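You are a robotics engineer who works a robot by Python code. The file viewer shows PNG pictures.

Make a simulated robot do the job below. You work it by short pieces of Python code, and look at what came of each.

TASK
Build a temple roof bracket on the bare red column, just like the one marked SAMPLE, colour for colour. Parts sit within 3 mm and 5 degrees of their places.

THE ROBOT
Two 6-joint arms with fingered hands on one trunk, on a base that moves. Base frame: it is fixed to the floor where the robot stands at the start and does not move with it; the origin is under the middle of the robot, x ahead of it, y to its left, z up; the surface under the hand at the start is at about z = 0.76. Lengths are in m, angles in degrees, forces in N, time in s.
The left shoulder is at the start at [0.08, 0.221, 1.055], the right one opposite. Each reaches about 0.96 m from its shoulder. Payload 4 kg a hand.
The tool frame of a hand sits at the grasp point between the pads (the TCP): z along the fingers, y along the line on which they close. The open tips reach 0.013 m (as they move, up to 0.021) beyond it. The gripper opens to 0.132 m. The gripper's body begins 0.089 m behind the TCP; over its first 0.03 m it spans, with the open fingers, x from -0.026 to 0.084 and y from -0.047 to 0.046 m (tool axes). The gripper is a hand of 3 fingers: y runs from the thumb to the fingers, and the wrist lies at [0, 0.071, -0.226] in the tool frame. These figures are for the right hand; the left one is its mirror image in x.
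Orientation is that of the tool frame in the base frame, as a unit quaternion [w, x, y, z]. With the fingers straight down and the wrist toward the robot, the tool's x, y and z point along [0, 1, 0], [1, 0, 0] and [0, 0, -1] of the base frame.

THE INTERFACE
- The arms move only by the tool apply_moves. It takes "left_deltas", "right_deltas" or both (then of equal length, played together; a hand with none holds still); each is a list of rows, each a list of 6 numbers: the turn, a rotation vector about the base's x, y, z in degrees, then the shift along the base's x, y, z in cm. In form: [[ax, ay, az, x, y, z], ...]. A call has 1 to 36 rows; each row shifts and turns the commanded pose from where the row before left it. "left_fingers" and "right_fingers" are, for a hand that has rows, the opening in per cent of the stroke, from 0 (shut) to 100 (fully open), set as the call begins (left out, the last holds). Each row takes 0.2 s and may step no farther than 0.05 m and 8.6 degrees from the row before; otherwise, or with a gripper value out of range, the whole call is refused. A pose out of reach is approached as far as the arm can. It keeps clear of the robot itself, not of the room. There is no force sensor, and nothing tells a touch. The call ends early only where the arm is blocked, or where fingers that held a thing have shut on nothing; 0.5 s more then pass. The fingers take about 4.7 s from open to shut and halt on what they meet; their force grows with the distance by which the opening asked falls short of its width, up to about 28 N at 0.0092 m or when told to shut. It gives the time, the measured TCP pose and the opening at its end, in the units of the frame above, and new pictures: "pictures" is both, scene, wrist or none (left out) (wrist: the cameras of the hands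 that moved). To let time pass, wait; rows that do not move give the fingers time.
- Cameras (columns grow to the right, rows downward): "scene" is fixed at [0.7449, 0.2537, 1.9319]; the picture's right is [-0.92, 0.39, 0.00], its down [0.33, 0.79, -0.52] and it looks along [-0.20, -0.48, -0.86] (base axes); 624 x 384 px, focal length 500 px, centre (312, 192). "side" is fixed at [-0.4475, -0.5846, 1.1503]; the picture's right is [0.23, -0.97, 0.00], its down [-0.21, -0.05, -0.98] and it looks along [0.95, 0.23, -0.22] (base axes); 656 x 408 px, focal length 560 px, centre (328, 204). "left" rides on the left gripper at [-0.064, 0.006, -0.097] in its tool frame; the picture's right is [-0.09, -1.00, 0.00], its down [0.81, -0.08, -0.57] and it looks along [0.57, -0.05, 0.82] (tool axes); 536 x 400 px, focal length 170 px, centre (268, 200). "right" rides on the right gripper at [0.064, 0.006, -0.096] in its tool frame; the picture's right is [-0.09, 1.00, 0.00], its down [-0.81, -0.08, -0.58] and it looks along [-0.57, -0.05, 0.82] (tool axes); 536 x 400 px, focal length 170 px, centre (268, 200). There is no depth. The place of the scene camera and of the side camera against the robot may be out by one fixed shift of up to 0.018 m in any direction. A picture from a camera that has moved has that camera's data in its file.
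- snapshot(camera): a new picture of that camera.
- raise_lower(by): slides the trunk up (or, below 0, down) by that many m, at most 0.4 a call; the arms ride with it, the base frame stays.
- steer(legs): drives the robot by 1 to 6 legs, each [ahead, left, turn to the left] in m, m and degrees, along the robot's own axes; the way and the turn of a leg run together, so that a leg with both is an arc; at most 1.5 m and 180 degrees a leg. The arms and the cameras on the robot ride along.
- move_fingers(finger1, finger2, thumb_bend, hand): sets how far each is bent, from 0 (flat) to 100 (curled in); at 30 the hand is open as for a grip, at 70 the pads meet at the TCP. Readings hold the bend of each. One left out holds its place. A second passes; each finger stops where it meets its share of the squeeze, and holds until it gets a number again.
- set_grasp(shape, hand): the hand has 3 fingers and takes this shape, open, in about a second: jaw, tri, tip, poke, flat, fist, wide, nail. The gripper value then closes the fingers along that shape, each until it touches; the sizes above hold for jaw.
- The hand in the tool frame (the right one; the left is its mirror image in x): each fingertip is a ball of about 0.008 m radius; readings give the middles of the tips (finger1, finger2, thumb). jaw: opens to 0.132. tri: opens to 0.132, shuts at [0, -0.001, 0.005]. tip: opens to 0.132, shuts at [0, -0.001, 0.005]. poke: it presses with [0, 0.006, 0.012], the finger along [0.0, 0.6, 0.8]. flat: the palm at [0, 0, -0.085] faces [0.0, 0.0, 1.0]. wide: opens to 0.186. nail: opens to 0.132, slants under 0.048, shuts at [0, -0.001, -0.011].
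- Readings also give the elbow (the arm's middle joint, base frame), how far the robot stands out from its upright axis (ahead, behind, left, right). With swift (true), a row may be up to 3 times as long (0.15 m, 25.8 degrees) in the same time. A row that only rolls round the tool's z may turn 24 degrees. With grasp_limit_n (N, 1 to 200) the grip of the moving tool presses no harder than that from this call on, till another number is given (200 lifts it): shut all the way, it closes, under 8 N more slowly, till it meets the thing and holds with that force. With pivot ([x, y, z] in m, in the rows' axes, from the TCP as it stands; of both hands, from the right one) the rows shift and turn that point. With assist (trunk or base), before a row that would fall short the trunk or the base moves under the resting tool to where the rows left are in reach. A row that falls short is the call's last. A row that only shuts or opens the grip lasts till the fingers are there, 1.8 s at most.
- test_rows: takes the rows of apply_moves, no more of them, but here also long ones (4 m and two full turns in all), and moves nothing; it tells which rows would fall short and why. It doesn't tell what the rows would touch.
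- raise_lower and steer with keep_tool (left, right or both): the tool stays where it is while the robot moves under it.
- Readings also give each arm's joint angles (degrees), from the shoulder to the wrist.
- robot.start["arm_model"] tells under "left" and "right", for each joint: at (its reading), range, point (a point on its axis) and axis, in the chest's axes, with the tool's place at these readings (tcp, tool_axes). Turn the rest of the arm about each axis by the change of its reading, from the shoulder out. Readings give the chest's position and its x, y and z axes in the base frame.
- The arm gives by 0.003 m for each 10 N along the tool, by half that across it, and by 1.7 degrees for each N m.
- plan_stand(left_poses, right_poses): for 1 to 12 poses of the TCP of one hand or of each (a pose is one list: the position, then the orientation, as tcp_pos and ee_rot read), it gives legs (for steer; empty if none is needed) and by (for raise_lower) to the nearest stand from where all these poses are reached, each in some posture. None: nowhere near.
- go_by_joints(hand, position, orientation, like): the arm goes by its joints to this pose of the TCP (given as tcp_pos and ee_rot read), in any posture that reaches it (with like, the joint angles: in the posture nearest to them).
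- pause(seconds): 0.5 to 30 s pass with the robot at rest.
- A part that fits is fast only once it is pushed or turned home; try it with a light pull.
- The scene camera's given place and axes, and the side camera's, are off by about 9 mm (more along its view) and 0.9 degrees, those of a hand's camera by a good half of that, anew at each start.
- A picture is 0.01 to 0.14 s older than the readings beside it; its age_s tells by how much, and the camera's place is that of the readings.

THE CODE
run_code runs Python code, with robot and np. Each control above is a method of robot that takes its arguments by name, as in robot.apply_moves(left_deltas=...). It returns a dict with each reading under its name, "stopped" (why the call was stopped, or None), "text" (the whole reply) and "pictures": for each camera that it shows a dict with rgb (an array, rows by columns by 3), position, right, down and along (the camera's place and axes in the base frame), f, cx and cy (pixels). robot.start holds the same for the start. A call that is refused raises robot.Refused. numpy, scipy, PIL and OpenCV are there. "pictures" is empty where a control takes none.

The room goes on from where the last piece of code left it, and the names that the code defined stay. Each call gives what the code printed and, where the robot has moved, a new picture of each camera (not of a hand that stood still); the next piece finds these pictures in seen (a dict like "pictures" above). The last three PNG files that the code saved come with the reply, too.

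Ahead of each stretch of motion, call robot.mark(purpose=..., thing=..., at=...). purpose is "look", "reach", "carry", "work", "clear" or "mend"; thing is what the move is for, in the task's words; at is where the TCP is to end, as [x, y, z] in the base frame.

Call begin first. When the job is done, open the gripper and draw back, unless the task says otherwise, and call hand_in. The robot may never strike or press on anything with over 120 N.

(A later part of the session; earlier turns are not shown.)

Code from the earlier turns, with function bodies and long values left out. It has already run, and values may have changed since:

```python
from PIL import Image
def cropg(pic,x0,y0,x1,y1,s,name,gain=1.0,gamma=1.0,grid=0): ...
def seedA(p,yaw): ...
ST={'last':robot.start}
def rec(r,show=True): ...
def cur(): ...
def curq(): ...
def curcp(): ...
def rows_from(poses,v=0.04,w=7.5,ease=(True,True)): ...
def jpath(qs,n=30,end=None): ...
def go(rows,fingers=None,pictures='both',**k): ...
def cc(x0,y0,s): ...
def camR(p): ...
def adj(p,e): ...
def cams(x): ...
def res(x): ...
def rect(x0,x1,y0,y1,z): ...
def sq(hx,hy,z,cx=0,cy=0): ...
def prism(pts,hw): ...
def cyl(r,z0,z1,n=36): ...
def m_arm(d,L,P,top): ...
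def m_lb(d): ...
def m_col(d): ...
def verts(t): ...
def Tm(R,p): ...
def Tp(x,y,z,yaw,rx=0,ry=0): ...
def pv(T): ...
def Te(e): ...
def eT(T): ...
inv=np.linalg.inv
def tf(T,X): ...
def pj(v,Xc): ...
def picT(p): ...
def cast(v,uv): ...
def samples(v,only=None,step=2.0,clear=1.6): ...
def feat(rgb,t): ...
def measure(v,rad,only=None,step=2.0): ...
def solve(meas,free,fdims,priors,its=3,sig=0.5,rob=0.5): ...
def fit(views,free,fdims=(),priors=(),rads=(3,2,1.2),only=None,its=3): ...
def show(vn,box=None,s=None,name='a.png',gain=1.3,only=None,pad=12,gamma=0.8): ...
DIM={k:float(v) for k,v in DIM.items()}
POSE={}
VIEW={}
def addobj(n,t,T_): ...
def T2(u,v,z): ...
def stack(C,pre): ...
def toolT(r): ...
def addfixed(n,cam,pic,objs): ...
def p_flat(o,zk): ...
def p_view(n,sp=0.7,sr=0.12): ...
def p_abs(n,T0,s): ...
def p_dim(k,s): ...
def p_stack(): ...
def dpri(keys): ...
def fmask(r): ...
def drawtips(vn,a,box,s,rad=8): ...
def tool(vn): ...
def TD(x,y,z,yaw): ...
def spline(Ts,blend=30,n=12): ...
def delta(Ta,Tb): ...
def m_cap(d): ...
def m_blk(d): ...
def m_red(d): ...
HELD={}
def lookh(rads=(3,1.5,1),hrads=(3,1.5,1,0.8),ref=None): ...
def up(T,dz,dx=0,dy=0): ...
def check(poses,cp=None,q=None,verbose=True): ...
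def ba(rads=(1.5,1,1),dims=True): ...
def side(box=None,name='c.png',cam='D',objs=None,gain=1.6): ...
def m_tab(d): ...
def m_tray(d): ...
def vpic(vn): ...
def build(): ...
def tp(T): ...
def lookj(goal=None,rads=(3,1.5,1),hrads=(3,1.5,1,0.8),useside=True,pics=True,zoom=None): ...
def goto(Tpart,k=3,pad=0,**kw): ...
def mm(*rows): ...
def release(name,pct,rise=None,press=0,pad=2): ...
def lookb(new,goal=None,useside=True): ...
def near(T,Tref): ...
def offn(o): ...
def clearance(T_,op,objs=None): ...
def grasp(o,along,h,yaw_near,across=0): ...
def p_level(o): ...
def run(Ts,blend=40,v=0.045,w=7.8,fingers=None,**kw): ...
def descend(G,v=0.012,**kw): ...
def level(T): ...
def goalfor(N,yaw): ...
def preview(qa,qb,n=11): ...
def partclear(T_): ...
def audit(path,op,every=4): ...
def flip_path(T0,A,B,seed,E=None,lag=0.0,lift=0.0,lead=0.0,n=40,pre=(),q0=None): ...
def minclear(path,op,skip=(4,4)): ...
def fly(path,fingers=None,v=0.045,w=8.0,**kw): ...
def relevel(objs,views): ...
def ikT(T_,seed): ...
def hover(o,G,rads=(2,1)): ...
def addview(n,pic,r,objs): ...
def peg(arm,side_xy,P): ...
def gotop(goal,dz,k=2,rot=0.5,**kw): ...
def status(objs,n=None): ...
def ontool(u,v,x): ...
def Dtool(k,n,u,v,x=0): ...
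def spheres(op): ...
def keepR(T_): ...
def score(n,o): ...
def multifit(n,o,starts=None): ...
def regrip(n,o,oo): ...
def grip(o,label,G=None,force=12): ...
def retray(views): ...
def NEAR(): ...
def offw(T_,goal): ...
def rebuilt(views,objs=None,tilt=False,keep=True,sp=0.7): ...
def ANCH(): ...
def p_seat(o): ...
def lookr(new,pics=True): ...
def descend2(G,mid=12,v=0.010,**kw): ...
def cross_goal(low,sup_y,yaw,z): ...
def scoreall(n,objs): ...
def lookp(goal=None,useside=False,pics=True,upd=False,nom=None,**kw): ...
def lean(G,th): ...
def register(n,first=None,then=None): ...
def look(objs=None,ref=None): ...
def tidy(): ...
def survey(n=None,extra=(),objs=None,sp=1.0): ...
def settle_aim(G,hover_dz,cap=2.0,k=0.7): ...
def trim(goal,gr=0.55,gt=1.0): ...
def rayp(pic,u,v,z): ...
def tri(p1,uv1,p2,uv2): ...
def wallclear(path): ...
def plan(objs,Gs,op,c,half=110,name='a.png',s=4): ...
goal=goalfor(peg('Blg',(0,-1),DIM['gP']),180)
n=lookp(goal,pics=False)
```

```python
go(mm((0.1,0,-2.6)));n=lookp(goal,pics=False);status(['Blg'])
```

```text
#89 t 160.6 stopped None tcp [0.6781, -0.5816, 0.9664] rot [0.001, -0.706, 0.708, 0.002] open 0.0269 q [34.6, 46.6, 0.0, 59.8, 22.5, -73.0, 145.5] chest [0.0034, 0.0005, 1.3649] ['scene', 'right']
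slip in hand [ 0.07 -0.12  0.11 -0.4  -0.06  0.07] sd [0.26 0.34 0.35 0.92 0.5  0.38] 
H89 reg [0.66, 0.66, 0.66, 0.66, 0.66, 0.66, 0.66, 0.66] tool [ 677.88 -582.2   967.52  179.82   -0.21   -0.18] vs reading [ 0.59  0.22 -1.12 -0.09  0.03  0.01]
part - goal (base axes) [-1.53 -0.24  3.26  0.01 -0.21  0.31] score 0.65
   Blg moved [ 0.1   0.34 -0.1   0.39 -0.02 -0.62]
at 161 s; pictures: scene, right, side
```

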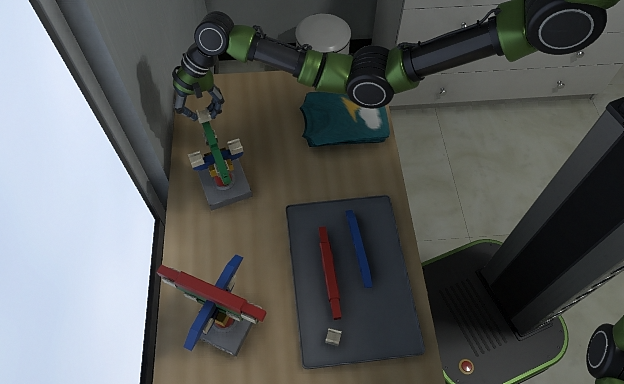

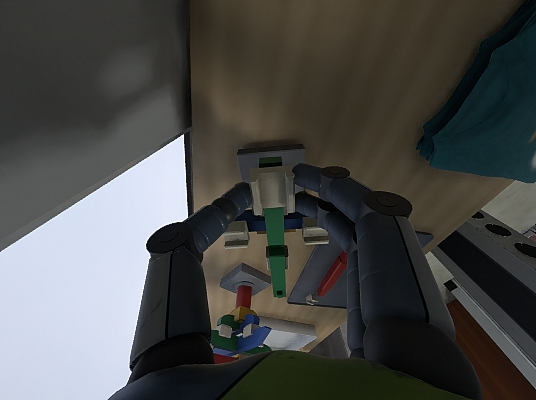

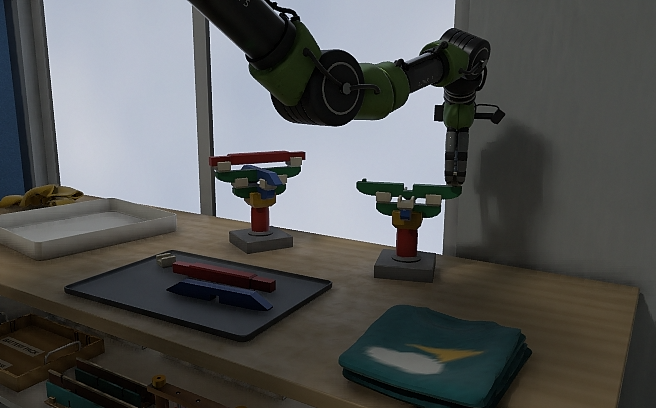

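```python
go(mm((0.8,-0.8,-2.1)));n=lookp(goal,pics=False,nom='Bkf');status(['Blg'])
```

```text
#90 t 161.2 stopped None tcp [0.6792, -0.5818, 0.9652] rot [0.001, -0.706, 0.708, 0.002] open 0.0269 q [34.6, 46.6, 0.0, 59.4, 22.5, -72.7, 145.4] chest [0.0034, 0.0005, 1.3649] ['scene', 'right']
slip in hand [-0.03  0.11 -0.09  0.32  0.01 -0.1 ] sd [0.26 0.36 0.35 0.98 0.5  0.36] 
H90 reg [0.66, 0.66, 0.66, 0.66, 0.66, 0.66, 0.66, 0.66] tool [ 678.32 -582.28  965.59  179.83   -0.21   -0.19] vs reading [ 0.48  0.88 -0.39 -0.11  0.03  0.01]
part - goal (base axes) [-0.98 -0.3   1.24  0.02 -0.52  0.22] score 0.65
part - nominal [-1.14  0.73  1.13  0.03 -0.52  0.23]
   Blg moved [ 0.14  0.2  -0.14  0.06 -0.02 -0.61]
at 161 s; pictures: scene, side
```

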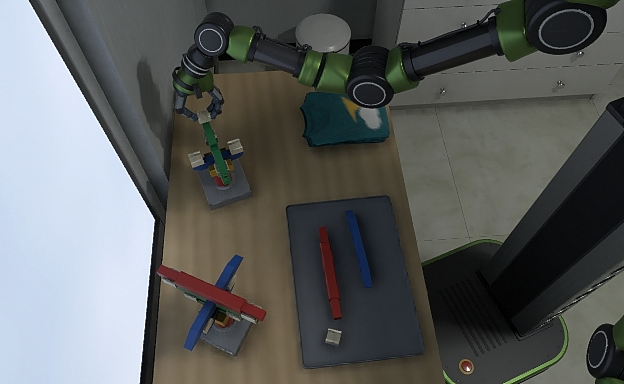

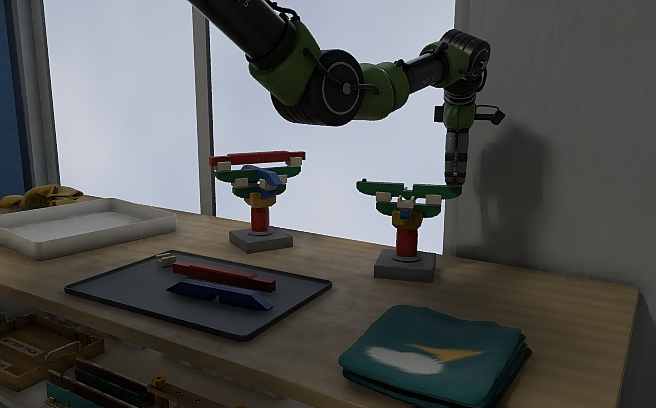

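```python
go(mm((0.7,-0.7,-0.6)));n=lookp(goal,pics=False,nom='Bkf');status(['Blg'])
```

```text
#91 t 161.8 stopped None tcp [0.6789, -0.5827, 0.9663] rot [0.001, -0.706, 0.708, 0.002] open 0.0269 q [34.5, 46.8, 0.0, 59.0, 22.5, -72.5, 145.3] chest [0.0034, 0.0006, 1.3649] ['scene', 'right']
slip in hand [-0.01  0.1   0.06  0.23  0.05 -0.25] sd [0.26 0.33 0.35 0.89 0.49 0.35] 
H91 reg [0.7, 0.7, 0.7, 0.7, 0.7, 0.7, 0.7, 0.7] tool [ 679.19 -582.51  965.42  179.82   -0.21   -0.18] vs reading [-0.19 -0.29  0.89 -0.1   0.03  0.02]
part - goal (base axes) [-0.01 -0.51  1.13  0.07 -0.75 -0.05] score 0.67
part - nominal [-0.17  0.52  1.02  0.08 -0.76 -0.04]
   Blg moved [-0.11  0.09 -0.06  0.3  -0.02 -0.34]
at 162 s; pictures: scene, side
```

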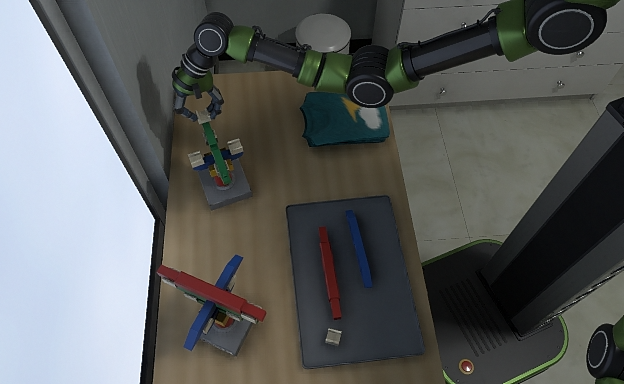

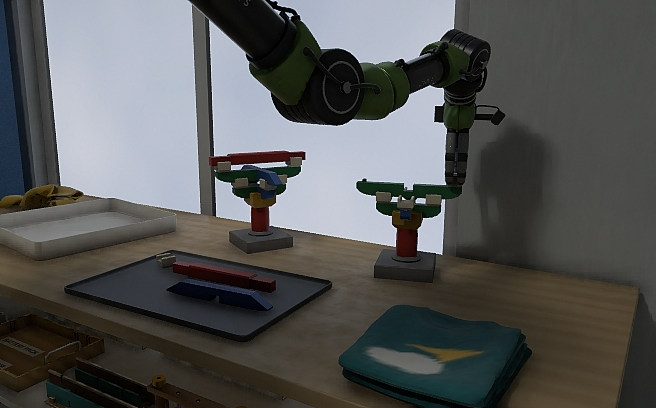

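```python
go(mm((-0.05,-0.6,-0.7)));n=lookp(goal,pics=False,nom='Bkf');status(['Blg'])
release('Bkf',31,rise=34,pad=1);n=lookr('Bkf')
```

```text
#92 t 162.0 stopped None tcp [0.6791, -0.5827, 0.9662] rot [0.001, -0.706, 0.708, 0.002] open 0.0269 q [34.5, 46.8, 0.0, 59.0, 22.5, -72.5, 145.3] chest [0.0034, 0.0005, 1.3649] ['scene', 'right']
slip in hand [ 0.02  0.03  0.01  0.09 -0.01  0.04] sd [0.26 0.34 0.35 0.91 0.49 0.36] 
H92 reg [0.71, 0.71, 0.71, 0.71, 0.71, 0.71, 0.71, 0.71] tool [ 679.39 -582.51  965.37  179.82   -0.21   -0.18] vs reading [-0.19 -0.29  0.83 -0.1   0.04  0.02]
part - goal (base axes) [ 0.22 -0.53  1.1   0.06 -0.84  0.  ] score 0.68
part - nominal [ 0.07  0.5   0.98  0.06 -0.85  0.01]
   Blg moved [-0.16  0.21 -0.02  0.38 -0.02 -0.24]
#93 t 164.3 stopped None tcp [0.6792, -0.583, 0.9987] rot [0.001, -0.705, 0.709, 0.002] open 0.0403 q [34.6, 48.0, 0.0, 62.4, 22.1, -76.7, 147.0] chest [0.0033, 0.0006, 1.3649] ['scene', 'right']
H93 reg [0.7, 0.7, 0.7, 0.7, 0.7, 0.7, 0.7, 0.7] tool [ 678.27 -583.25  998.58  179.81   -0.13   -0.1 ] vs reading [ 0.26  0.93  0.12 -0.02  0.12 -0.14]
   Bcap off nominal [-0.23 -0.05  0.03  0.01 -0.01 -0.14] change [-0.09  0.12  0.01  0.15] sd [0.21 0.19 0.47]
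   Bsg off nominal [-0.25 -0.41 -0.02  0.01 -0.01 -0.15] change [-0.01 -0.08 -0.   -0.29] sd [0.26 0.29 1.13]
   Bkb off nominal [-0.35 -0.31 -0.02  0.01 -0.01  0.27] change [-0.08 -0.08 -0.01  0.64] sd [0.28 0.23 1.19]
   Bka off nominal [-0.01 -0.44 -0.01  0.01 -0.    0.14] change [ 0.06 -0.   -0.   -0.5 ] sd [0.24 0.23 0.95]
   Bsb off nominal [ 0.1  -0.3  -0.01  0.01 -0.01 -0.22] change [-0.01  0.02  0.01  0.04] sd [0.3  0.18 0.28]
   Bkc off nominal [ 0.05 -0.84  0.    0.01 -0.01  0.6 ] change [-0.01  0.02  0.   -0.  ] sd [0.2  0.2  0.85]
   Bkd off nominal [ 0.15  0.07 -0.01  0.01 -0.   -0.13] change [-0.01  0.01  0.01  0.07] sd [0.24 0.2  0.98]
   Blg off nominal [-0.21  0.69 -0.08  0.   -0.   -0.19] change [-0.    0.07  0.    0.  ] sd [0.15 0.12 0.08]
   Bkf off nominal [-0.43  0.37 -0.02  0.01 -0.01  0.08] change [-0.01  0.02  0.01  0.01] sd [0.14 0.14 0.38]
  scores {'Bcap': 0.49, 'Bsg': 0.0, 'Bkb': 0.47, 'Bka': 0.42, 'Bsb': 0.78, 'Bkc': 0.68, 'Bkd': 0.62, 'Blg': 0.71, 'Bkf': 0.51}
free fit Bkf [-0.56  0.52 -0.32  0.04  0.39  0.12] sd [0.22 0.38 0.28 1.01 0.62 0.45]
at 164 s; pictures: scene, right, side, a.png, b.png
```

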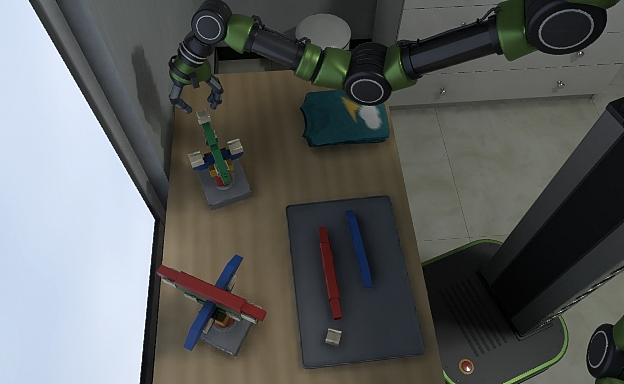

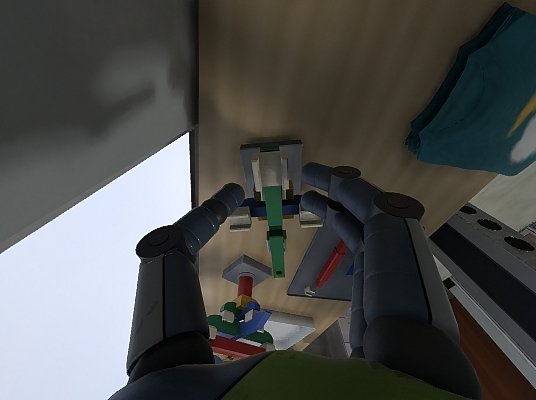

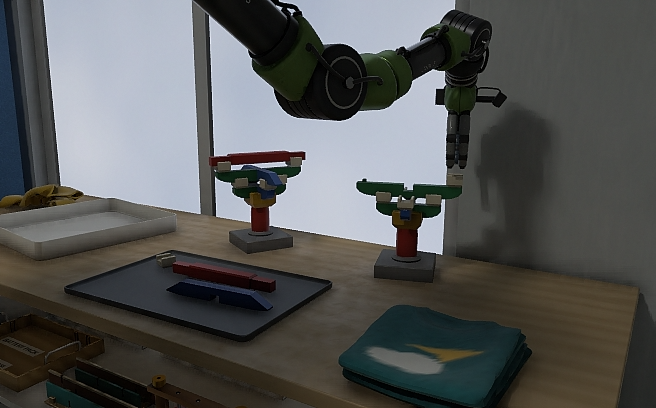

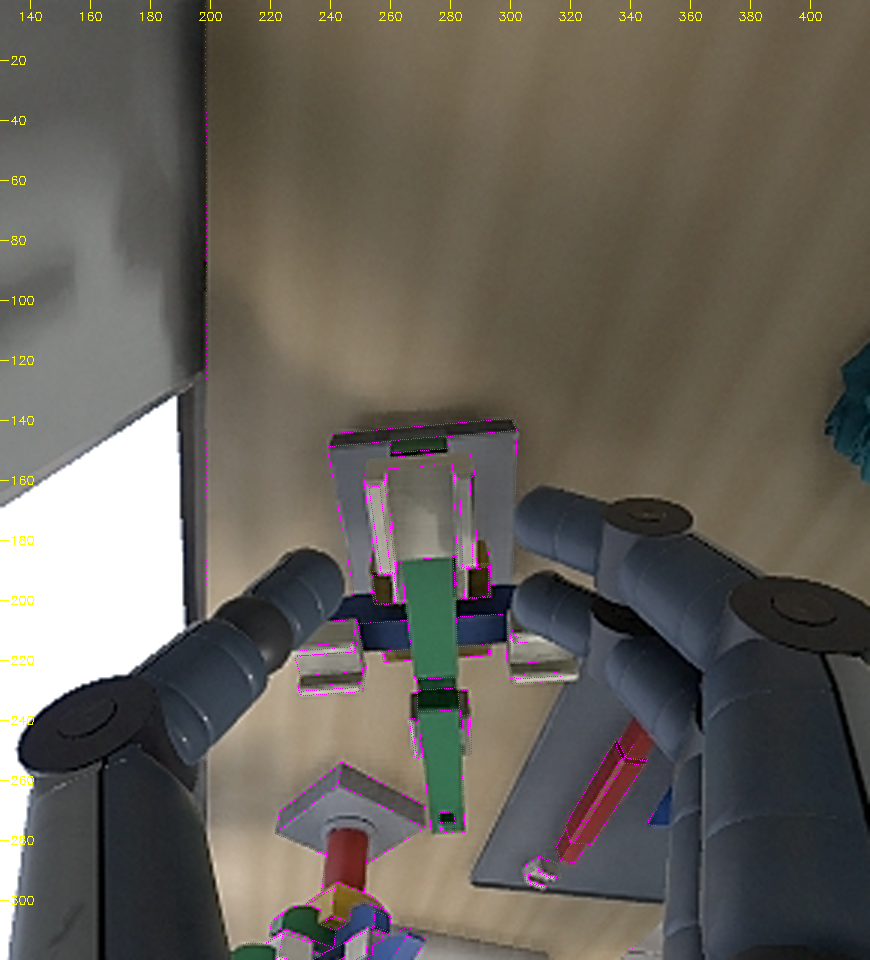

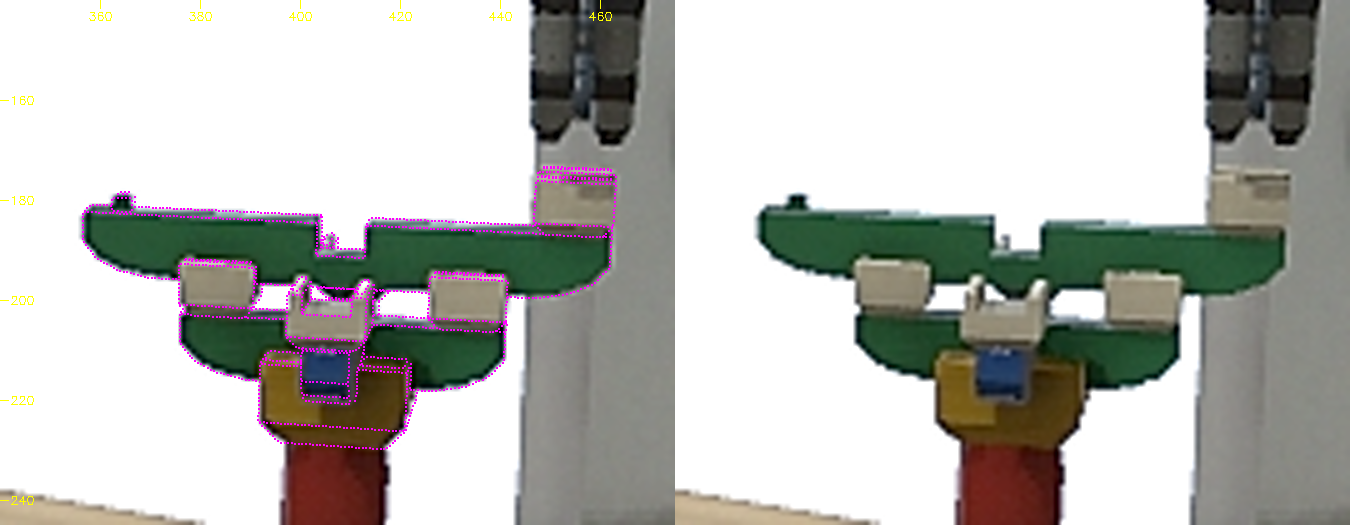

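```python
P0={o:POSE[o].copy() for o in ('k6','red')}
st=fit(['H82','H83','H84'],['k6','red'],[],[p_flat('k6','ztray'),p_abs('k6',P0['k6'],[2,2,2,2,2,3]),p_abs('red',P0['red'],[1,1,.1,.1,.1,1])],only=['k6','red'],rads=(2,1))
for o in P0: print(o,eT(inv(P0[o])@POSE[o]).round(2))
for h in (15,16,17):
    for ac in (0,1):
        G=grasp('k6',0,h,-128,ac);print(h,ac,list(clearance(G,35).items())[:3])
G=grasp('k6',0,16,-128,0.6);H=up(G,23);T0=tool(ST['view'])
W=[T0,TD(625,-500,1012,187),TD(560,-110,865,225),H];path=spline(W,70);minclear(path,38,(1,0));check(path);print(len(rows_from(path,v=0.045,w=7.8)))
for p,R in path[::4]: print((p*1000).round(),list(clearance(Tm(R,p*1000),38).items())[:3])
```

```text
k6 [ 0.01  0.11 -0.   -0.   -0.    0.34]
red [-0.6  -0.03  0.12  0.22  0.15  0.08]
15 0 [('red', (1.8, 'f1')), ('k6', (3.1, 'th')), ('tray', (7.6, 'f1'))]
15 1 [('k6', (2.1, 'f2')), ('red', (2.5, 'f1')), ('tray', (7.6, 'f1'))]
16 0 [('red', (2.3, 'f1')), ('k6', (3.1, 'th')), ('tray', (8.6, 'f1'))]
16 1 [('k6', (2.1, 'f2')), ('red', (3.1, 'f1')), ('tray', (8.6, 'f1'))]
17 0 [('red', (2.9, 'f1')), ('k6', (3.1, 'th')), ('tray', (9.6, 'f1'))]
17 1 [('k6', (2.1, 'f2')), ('red', (3.7, 'f1')), ('tray', (9.6, 'f1'))]
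[('k6', (12.5, 'f1')), ('red', (16.4, 'f1')), ('Bkf', (19.9, 'th')), ('tray', (31.6, 'f1')), ('tab', (35.4, 'f2'))] [('Xred', (60.5, 'cam'))]
bad 0 of 56 min [-20.  10.  62.  22. -91. 143.] max [ 35.  48. 105.  25. -66. 150.] end [-20.  16.  84.  22. -66. 145.]
16
[ 678. -583.  999.] [('Bkf', (20.4, 'th')), ('Blg', (39.9, 'th')), ('Bkb', (60.3, 'f2'))]
[ 669. -568. 1001.] [('Bkf', (20.3, 'th')), ('Blg', (39.6, 'th')), ('Bkb', (61.0, 'th'))]
[ 659. -553. 1003.] [('Bkf', (26.4, 'th')), ('Blg', (45.8, 'th')), ('Bkb', (62.8, 'th'))]
[ 647. -534. 1006.] [('Bkf', (41.6, 'th')), ('Blg', (48.6, 'th')), ('Bkb', (65.8, 'th'))]
[ 631. -499. 1005.] [('Blg', (49.0, 'th')), ('Bkd', (65.0, 'f1')), ('Bkf', (70.1, 'th'))]
[ 619. -458.  995.] [('Blg', (44.4, 'th')), ('Bka', (57.8, 'th')), ('Bkd', (58.2, 'f1'))]
[ 606. -388.  970.] [('Blg', (37.0, 'th')), ('Bka', (61.5, 'th')), ('Bkd', (76.8, 'f1'))]
[ 591. -293.  934.] [('Blg', (89.1, 'cam')), ('Xlb', (93.5, 'th')), ('Bka', (117.5, 'cam'))]
[ 575. -198.  898.] [('Xlb', (86.4, 'th')), ('red', (99.2, 'f2')), ('Xkd', (109.0, 'th'))]
[ 566. -140.  876.] [('red', (74.4, 'f2')), ('Xlb', (80.4, 'cam')), ('tray', (95.8, 'th'))]
[565. -97. 857.] [('red', (55.4, 'f2')), ('k6', (74.9, 'th')), ('tray', (79.7, 'f1'))]
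[570. -56. 837.] [('red', (36.1, 'f1')), ('k6', (38.2, 'th')), ('tray', (59.7, 'f1'))]
[573. -37. 827.] [('k6', (27.0, 'th')), ('red', (29.3, 'f2')), ('tray', (49.5, 'f1'))]
[577. -17. 816.] [('k6', (15.9, 'th')), ('red', (20.0, 'f2')), ('tray', (39.2, 'f1'))]
at 164 s; pictures: none, as the robot has not moved
```

```python
robot.mark(purpose='reach',thing='white block',at=list(G[:3,3]/1000))
run(W,blend=70,fingers=27);G=hover('k6',G)
```

```text
bad 0 of 56 min [-20.  10.  62.  22. -91. 143.] max [ 35.  48. 105.  25. -66. 150.] end [-20.  16.  84.  22. -66. 145.]
16 every row is in reach
#94 t 168.6 stopped None tcp [0.5797, -0.0018, 0.8062] rot [0.002, 0.943, -0.332, -0.002] open 0.0365 q [-19.8, 15.9, 0.0, 83.6, 21.6, -65.6, 145.5] chest [0.003, 0.0015, 1.3652] ['scene', 'right']
H94 reg [0.73, 0.73, 0.73, 0.73, 0.73, 0.73, 0.73, 0.73] tool [ 578.71   -2.18  806.56 -128.57   -0.09   -0.42] vs reading [-0.53  0.91 -0.35 -0.13  0.05 -0.23]
part update [-0.14  0.15  0.01 -0.    0.    0.02]
tool in grasp frame [ -0.67   0.33 -20.93  -0.42  -0.09   0.33] [[0.0124, 0.025, 0.0051], [-0.013, 0.0259, 0.0057], [0.0006, -0.027, 0.0045]]
at 169 s; pictures: scene, right, side, a.png
```

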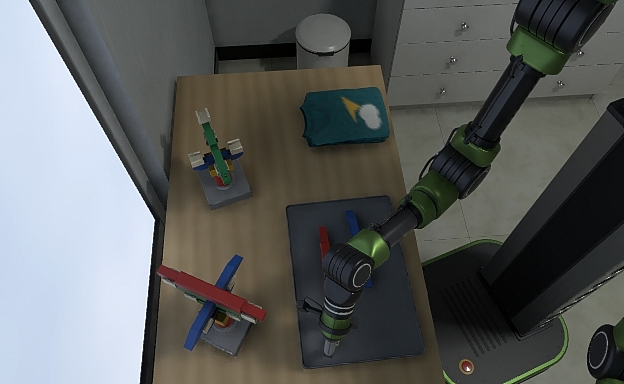

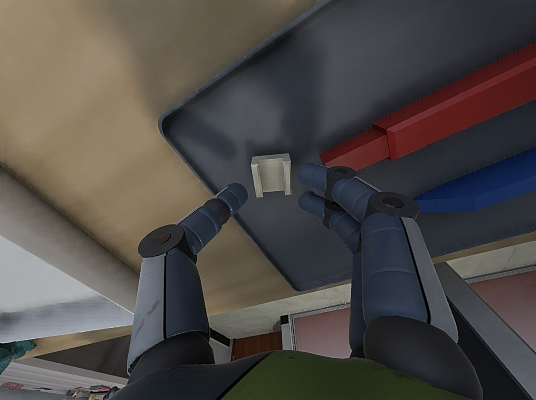

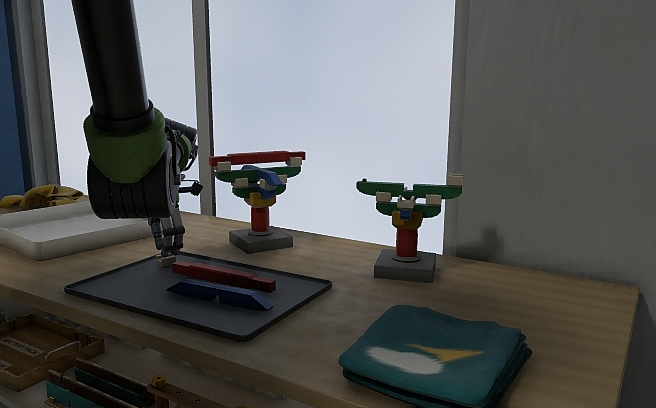

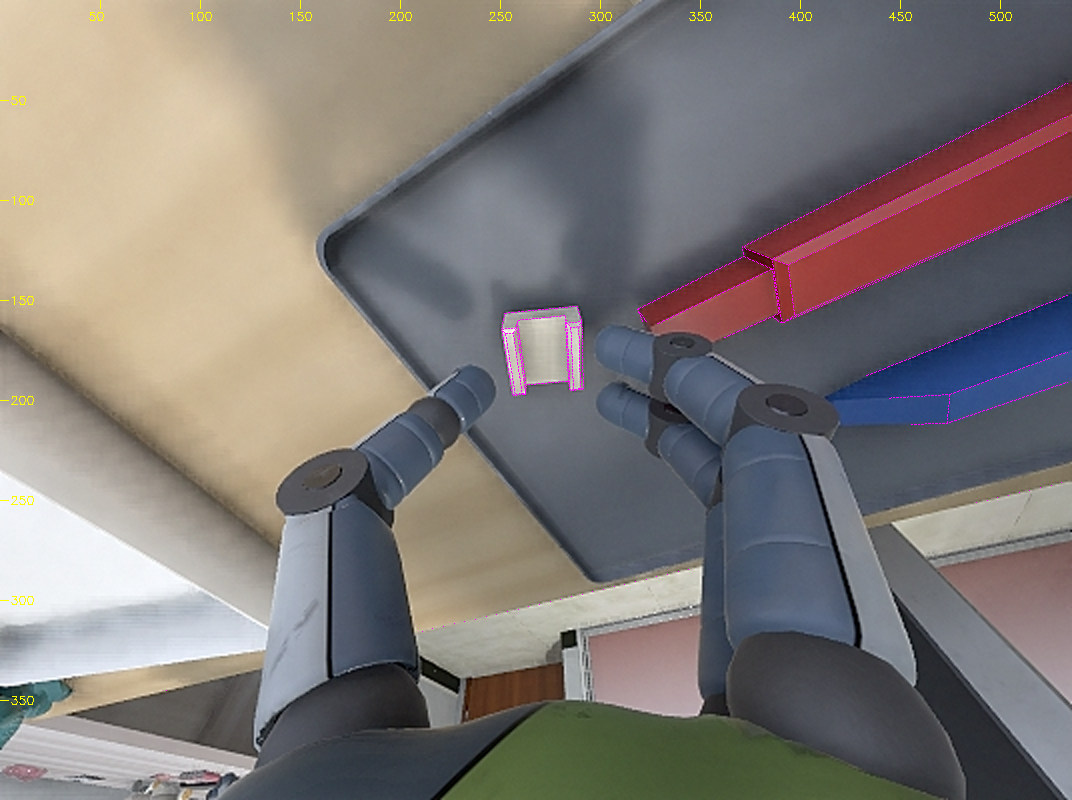

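```python
G=grasp('k6',0,16,-128,0);descend2(settle_aim(G,23));n=look();print(eT(inv(G)@tool(n)).round(2),clearance(tool(n),35));show(n,(150,60,400,300),4,name='a.png');
```

```text
#95 t 169.8 stopped None tcp [0.579, -0.0031, 0.7855] rot [-0.002, 0.945, -0.327, 0.002] open 0.0365 q [-19.6, 15.4, 0.0, 80.7, 22.8, -62.2, 143.1] chest [0.003, 0.0015, 1.3652] ['scene', 'right']
H95 reg [0.75, 0.75, 0.75, 0.75, 0.75, 0.75, 0.75, 0.75] tool [ 578.67   -3.22  785.61 -128.09    0.2     0.14] vs reading [-0.18  0.3  -0.11 -0.15  0.06 -0.08]
[-0.05  0.58  0.03  0.14  0.2  -0.15] {'red': (2.0, 'f1'), 'k6': (2.5, 'th'), 'tray': (8.4, 'f2'), 'tab': (12.3, 'f2'), 'Xlg': (67.7, 'cam')}
at 170 s; pictures: scene, right, side, a.png
```

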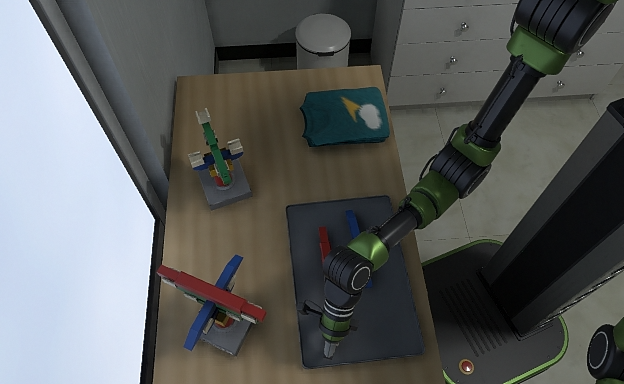

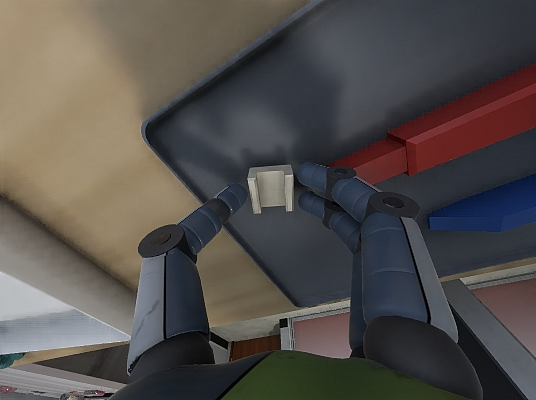

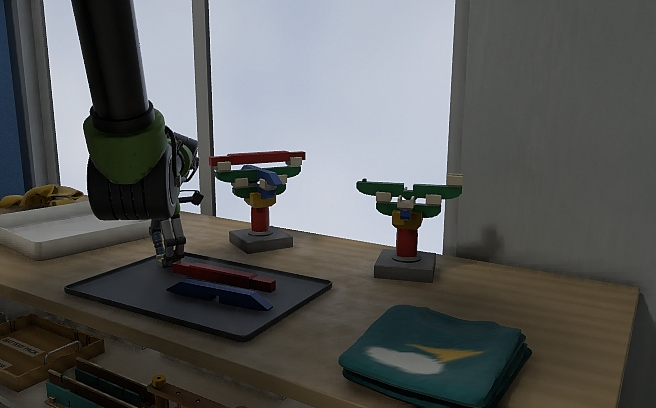

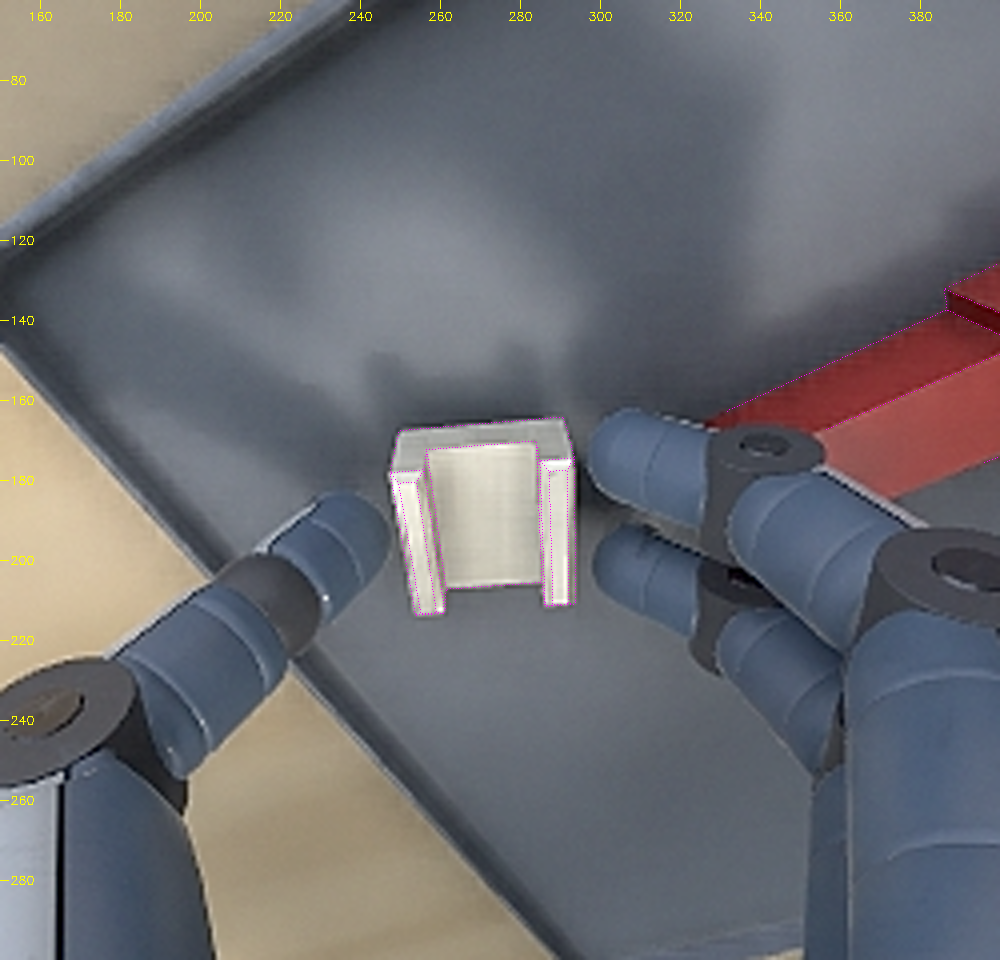

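```python
n=grip('k6','white block',None,force=9)
goal=goalfor(peg('Blg',(0,1),DIM['gP']),180);Gp=goal@inv(HELD['T']);T0=tool(ST['view']);print(tp(Gp))
W=[T0,up(T0,38,0,0),TD(572,-130,880,222),TD(610,-320,995,190),up(Gp,40,-12,12),up(Gp,15)];path=spline(W,[0,18,70,50,25,0]);minclear(path,28,(12,12));check(path);print(len(rows_from(path,v=0.045,w=7.8)))
for p,R in path[::6]: print((p*1000).round(),list(clearance(Tm(R,p*1000),28).items())[:2],partclear(Tm(R,p*1000)))
```

```text
#96 t 171.2 stopped None tcp [0.5789, -0.003, 0.7855] rot [-0.002, 0.945, -0.327, 0.003] open 0.0274 q [-19.6, 15.4, 0.0, 80.7, 22.8, -62.2, 143.1] chest [0.003, 0.0015, 1.3652] ['scene', 'right']
[[0.0116, 0.02, 0.0051], [-0.0124, 0.0209, 0.0051], [-0.0001, -0.022, 0.003]]
H96 reg [0.78, 0.78, 0.78, 0.78, 0.78, 0.78, 0.78, 0.78] tool [ 578.84   -3.01  786.09 -128.07    0.28    0.22] vs reading [-0.04  0.04 -0.59 -0.11  0.03 -0.11]
scores [0.76, 0.76, 0.76, 0.54, 0.61, 0.76, 0.76]
moved [-0.22  0.58  0.81  1.34  0.49  0.79] sd [0.25 0.31 0.35 0.83 0.48 0.36] {('H96', 'k6@96'): (111, 0.12)} tcp in part [-0.  -0.4 20.4]
[ 681.25 -402.3   965.59  178.54    0.78   -1.12]
[('red', (19.6, 'f1')), ('Blg', (22.7, 'part')), ('tray', (24.3, 'part')), ('tab', (35.9, 'f2')), ('Xred', (58.0, 'cam'))] [('Xred', (58.0, 'cam'))]
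bad 0 of 100 min [-20.  12.  80.   9. -90. 143.] max [ 18.  34. 107.  23. -62. 166.] end [ 18.  34.  84.  10. -81. 165.]
14
[579.  -3. 786.] [('red', (4.7, 'f1')), ('tray', (8.9, 'f2'))] ('tray', 1.1)
[579.  -3. 797.] [('red', (11.6, 'f1')), ('tray', (19.8, 'f2'))] ('tray', 12.0)
[579.  -3. 809.] [('red', (19.6, 'f1')), ('tray', (32.1, 'f2'))] ('tray', 24.3)
[578. -10. 825.] [('red', (30.4, 'f1')), ('tray', (47.4, 'f2'))] ('red', 32.2)
[577. -28. 835.] [('red', (37.8, 'f2')), ('tray', (57.9, 'f2'))] ('red', 31.9)
[576. -54. 846.] [('red', (48.0, 'f1')), ('Xred', (61.7, 'cam'))] ('red', 41.6)
[ 575. -101.  868.] [('red', (66.6, 'f2')), ('Xlb', (81.5, 'cam'))] ('red', 59.7)
[ 580. -167.  903.] [('Xlb', (90.5, 'cam')), ('Xke', (103.0, 'th'))] ('red', 99.0)
[ 590. -221.  935.] [('Xlb', (70.8, 'th')), ('Xkd', (107.1, 'th'))] ('Xlb', 102.2)
[ 600. -270.  965.] [('Xlb', (93.0, 'th')), ('Blg', (121.6, 'cam'))] ('Xlb', 111.5)
[ 614. -315.  989.] [('Blg', (84.8, 'th')), ('Bka', (125.0, 'th'))] ('Blg', 78.3)
[ 640. -355. 1000.] [('Blg', (53.4, 'th')), ('Bka', (93.4, 'th'))] ('Blg', 45.9)
[ 647. -364. 1002.] [('Blg', (49.1, 'th')), ('Bka', (87.2, 'f1'))] ('Blg', 40.5)
[ 656. -375. 1003.] [('Blg', (44.0, 'th')), ('Bka', (79.9, 'f1'))] ('Blg', 34.6)
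[ 670. -390. 1000.] [('Blg', (36.3, 'th')), ('Bka', (67.3, 'f1'))] ('Blg', 27.6)
[ 676. -397.  991.] [('Blg', (28.4, 'th')), ('Bka', (54.8, 'f1'))] ('Blg', 18.4)
[ 680. -401.  984.] [('Blg', (23.8, 'th')), ('Bka', (46.8, 'f1'))] ('Blg', 12.9)
at 171 s; pictures: scene, right, side, a.png
```

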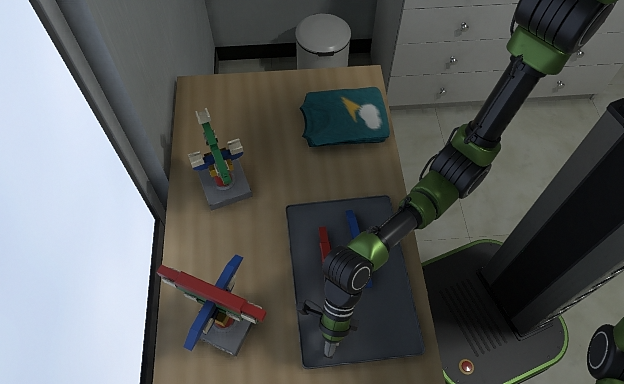

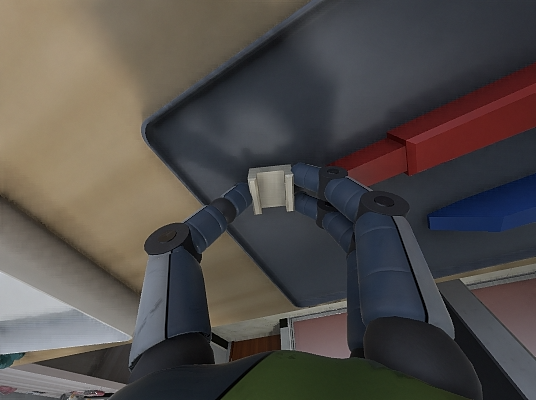

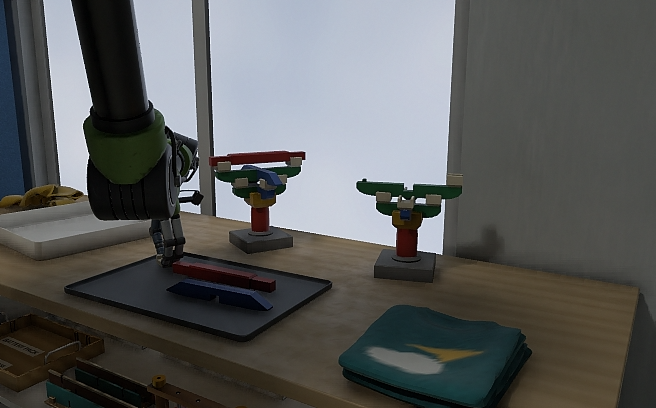

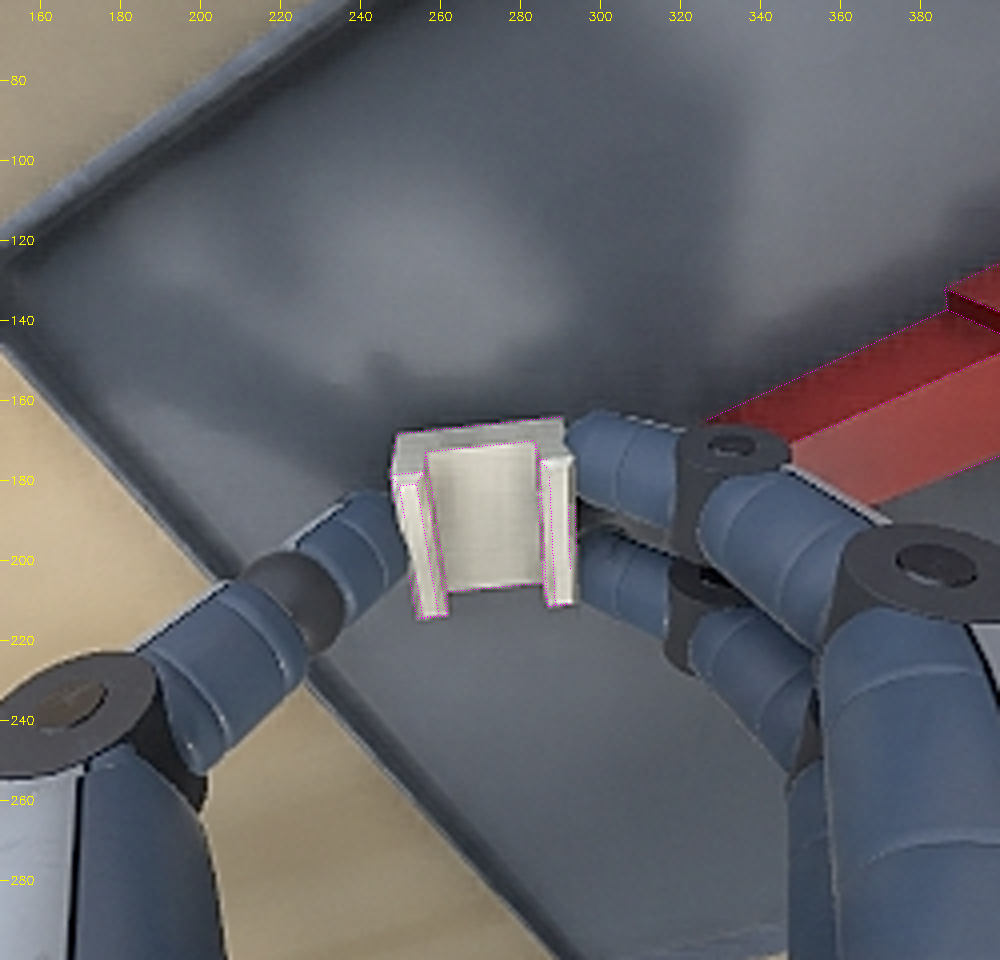

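```python
robot.mark(purpose='carry',thing='white block',at=list(Gp[:3,3]/1000))
run(W,blend=[0,18,70,50,25,0]);n=lookp(goal,upd=True);goal=goalfor(peg('Blg',(0,1),DIM['gP']),180);print('to peg',offw(POSE[HELD['obj']],goal))
```

```text
bad 0 of 100 min [-20.  12.  80.   9. -90. 143.] max [ 18.  34. 107.  23. -62. 166.] end [ 18.  34.  84.  10. -81. 165.]
14 every row is in reach
#97 t 175.3 stopped None tcp [0.6807, -0.4001, 0.9802] rot [-0.012, -0.699, 0.715, 0.002] open 0.0279 q [18.3, 34.3, 0.0, 84.6, 10.1, -81.1, 164.7] chest [0.0036, -0.0002, 1.3661] ['scene', 'right']
slip in hand [ 0.02  0.02 -0.32 -0.38 -0.91  0.26] sd [0.27 0.32 0.37 0.87 0.6  0.35] 
H97 reg [0.65, 0.61, 0.65, 0.65, 0.65, 0.65, 0.48, 0.65] tool [ 680.84 -401.47  980.54  178.47    0.86   -1.22] vs reading [ 1.38 -0.17 -0.32 -0.1   0.03  0.22]
   Bcap off nominal [-0.19 -0.03  0.01  0.01 -0.    0.16] change [ 0.04  0.02 -0.01  0.31] sd [0.13 0.1  0.13]
   Bsg off nominal [-0.26 -0.48 -0.02  0.01 -0.01 -0.32] change [-0.01 -0.06  0.   -0.17] sd [0.26 0.29 1.13]
   Bkb off nominal [-0.37 -0.37 -0.03  0.01 -0.01  0.69] change [-0.02 -0.06 -0.    0.42] sd [0.28 0.29 1.3 ]
   Bka off nominal [ 0.15 -0.58 -0.01  0.01 -0.   -0.49] change [ 0.04 -0.03 -0.01 -0.15] sd [0.16 0.14 0.54]
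   Bsb off nominal [ 0.23 -0.36 -0.06  0.01 -0.01 -0.16] change [-0.03  0.03 -0.01  0.01] sd [0.3  0.09 0.09]
   Bkc off nominal [ 0.27 -0.72  0.02  0.   -0.    0.85] change [ 0.02  0.03 -0.02  0.01] sd [0.11 0.09 0.14]
   Bkd off nominal [ 0.33 -0.12  0.    0.01 -0.01 -0.04] change [ 0.07  0.01 -0.02  0.02] sd [0.11 0.09 0.15]
   Blg off nominal [-0.1   1.53 -0.07 -0.    0.   -0.24] change [ 0.04  0.02 -0.01  0.01] sd [0.1  0.11 0.07]
   Bkf off nominal [-0.46  0.48 -0.03  0.01 -0.01 -0.36] change [-0.02  0.11 -0.01 -0.44] sd [0.29 0.3  1.4 ]
  scores {'Bcap': 0.51, 'Bsg': 0.0, 'Bkb': 0.0, 'Bka': 0.32, 'Bsb': 0.74, 'Bkc': 0.73, 'Bkd': 0.76, 'Blg': 0.69, 'Bkf': 0.0}
part - goal (base axes) [-0.35  0.75 14.63 -0.98  0.5   0.27] score 0.63
to peg [-0.56 -0.09 14.62 -0.98  0.5   0.32]
at 175 s; pictures: scene, right, side, a.png, b.png
```

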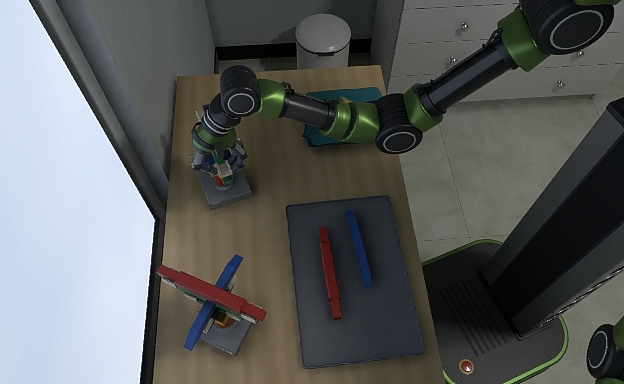

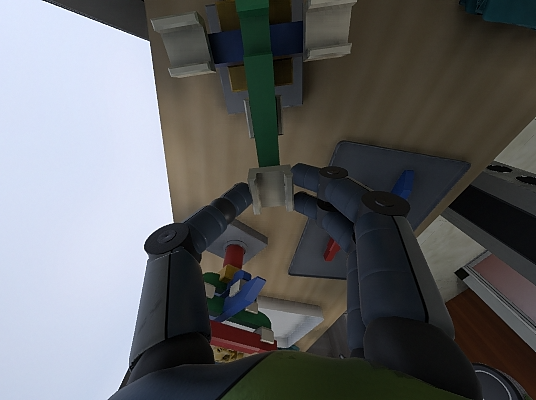

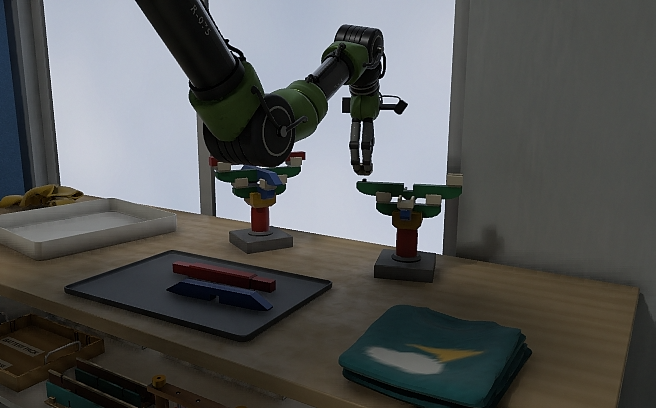

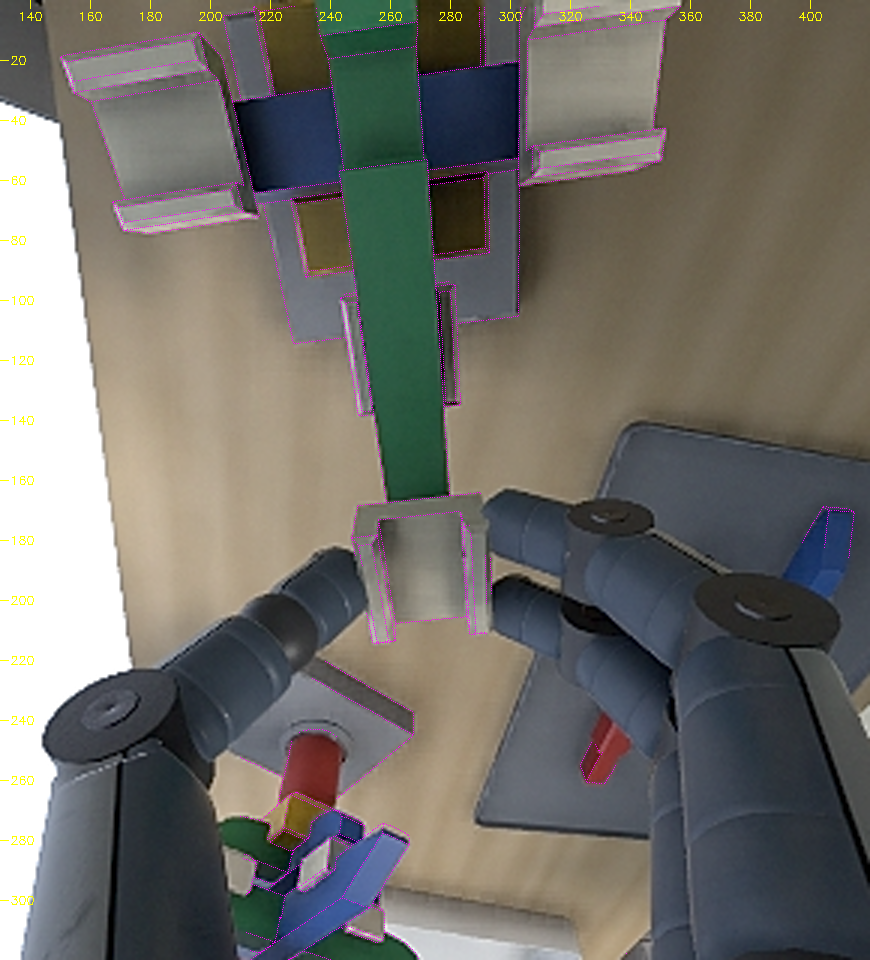

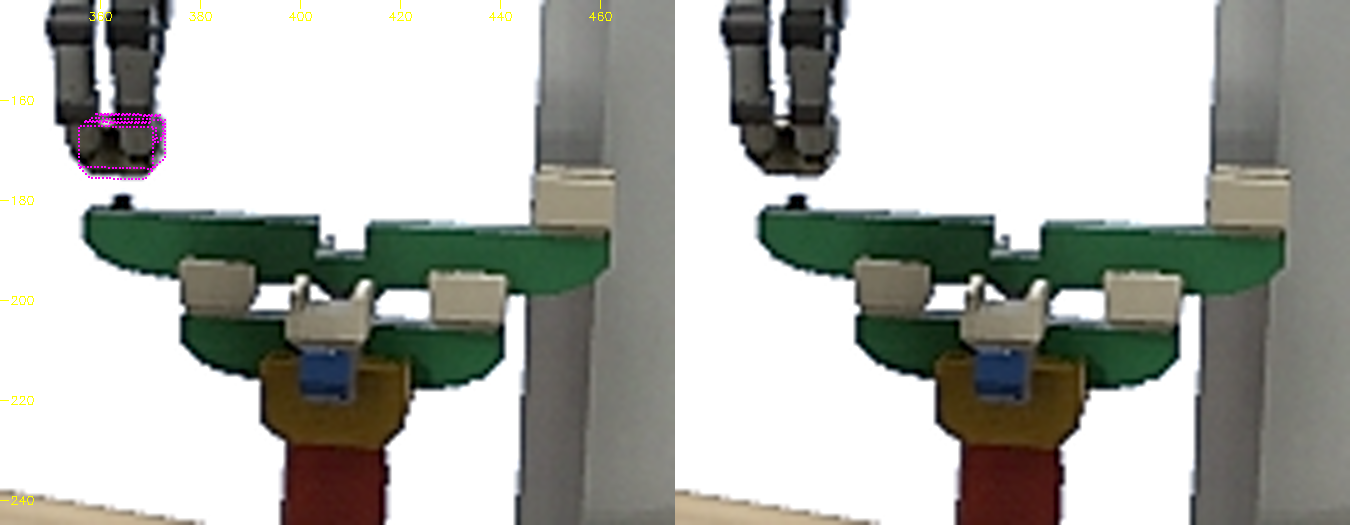

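```python
goal=up(goal,0,0,-0.35)
go([[0.25,0,-0.05,0.02,-0.02,-0.33]]*2);n=lookp(goal,nom='Bke');status(['Blg'])
```

```text
#98 t 176.0 stopped None tcp [0.6836, -0.4033, 0.9752] rot [-0.009, -0.698, 0.716, 0.005] open 0.0279 q [18.5, 34.2, 0.0, 83.7, 10.6, -80.2, 164.6] chest [0.0037, -0.0003, 1.3661] ['scene', 'right']
slip in hand [ 0.02  0.03 -0.01  0.1  -0.07 -0.01] sd [0.27 0.32 0.37 0.87 0.6  0.35] 
H98 reg [0.68, 0.49, 0.68, 0.68, 0.68, 0.68, 0.68, 0.5] tool [ 682.66 -401.85  974.74  178.55    0.4    -1.11] vs reading [-1.43  0.97  0.47  0.02  0.06 -0.01]
part - goal (base axes) [ 1.25  0.06  8.82 -0.6   0.28  0.3 ] score 0.64
part - nominal [ 1.55  1.24  8.76 -0.59  0.27  0.06]
   Blg moved [-0.13  0.01 -0.18 -0.01  0.12  0.02]
at 176 s; pictures: scene, right, side, a.png, b.png
```

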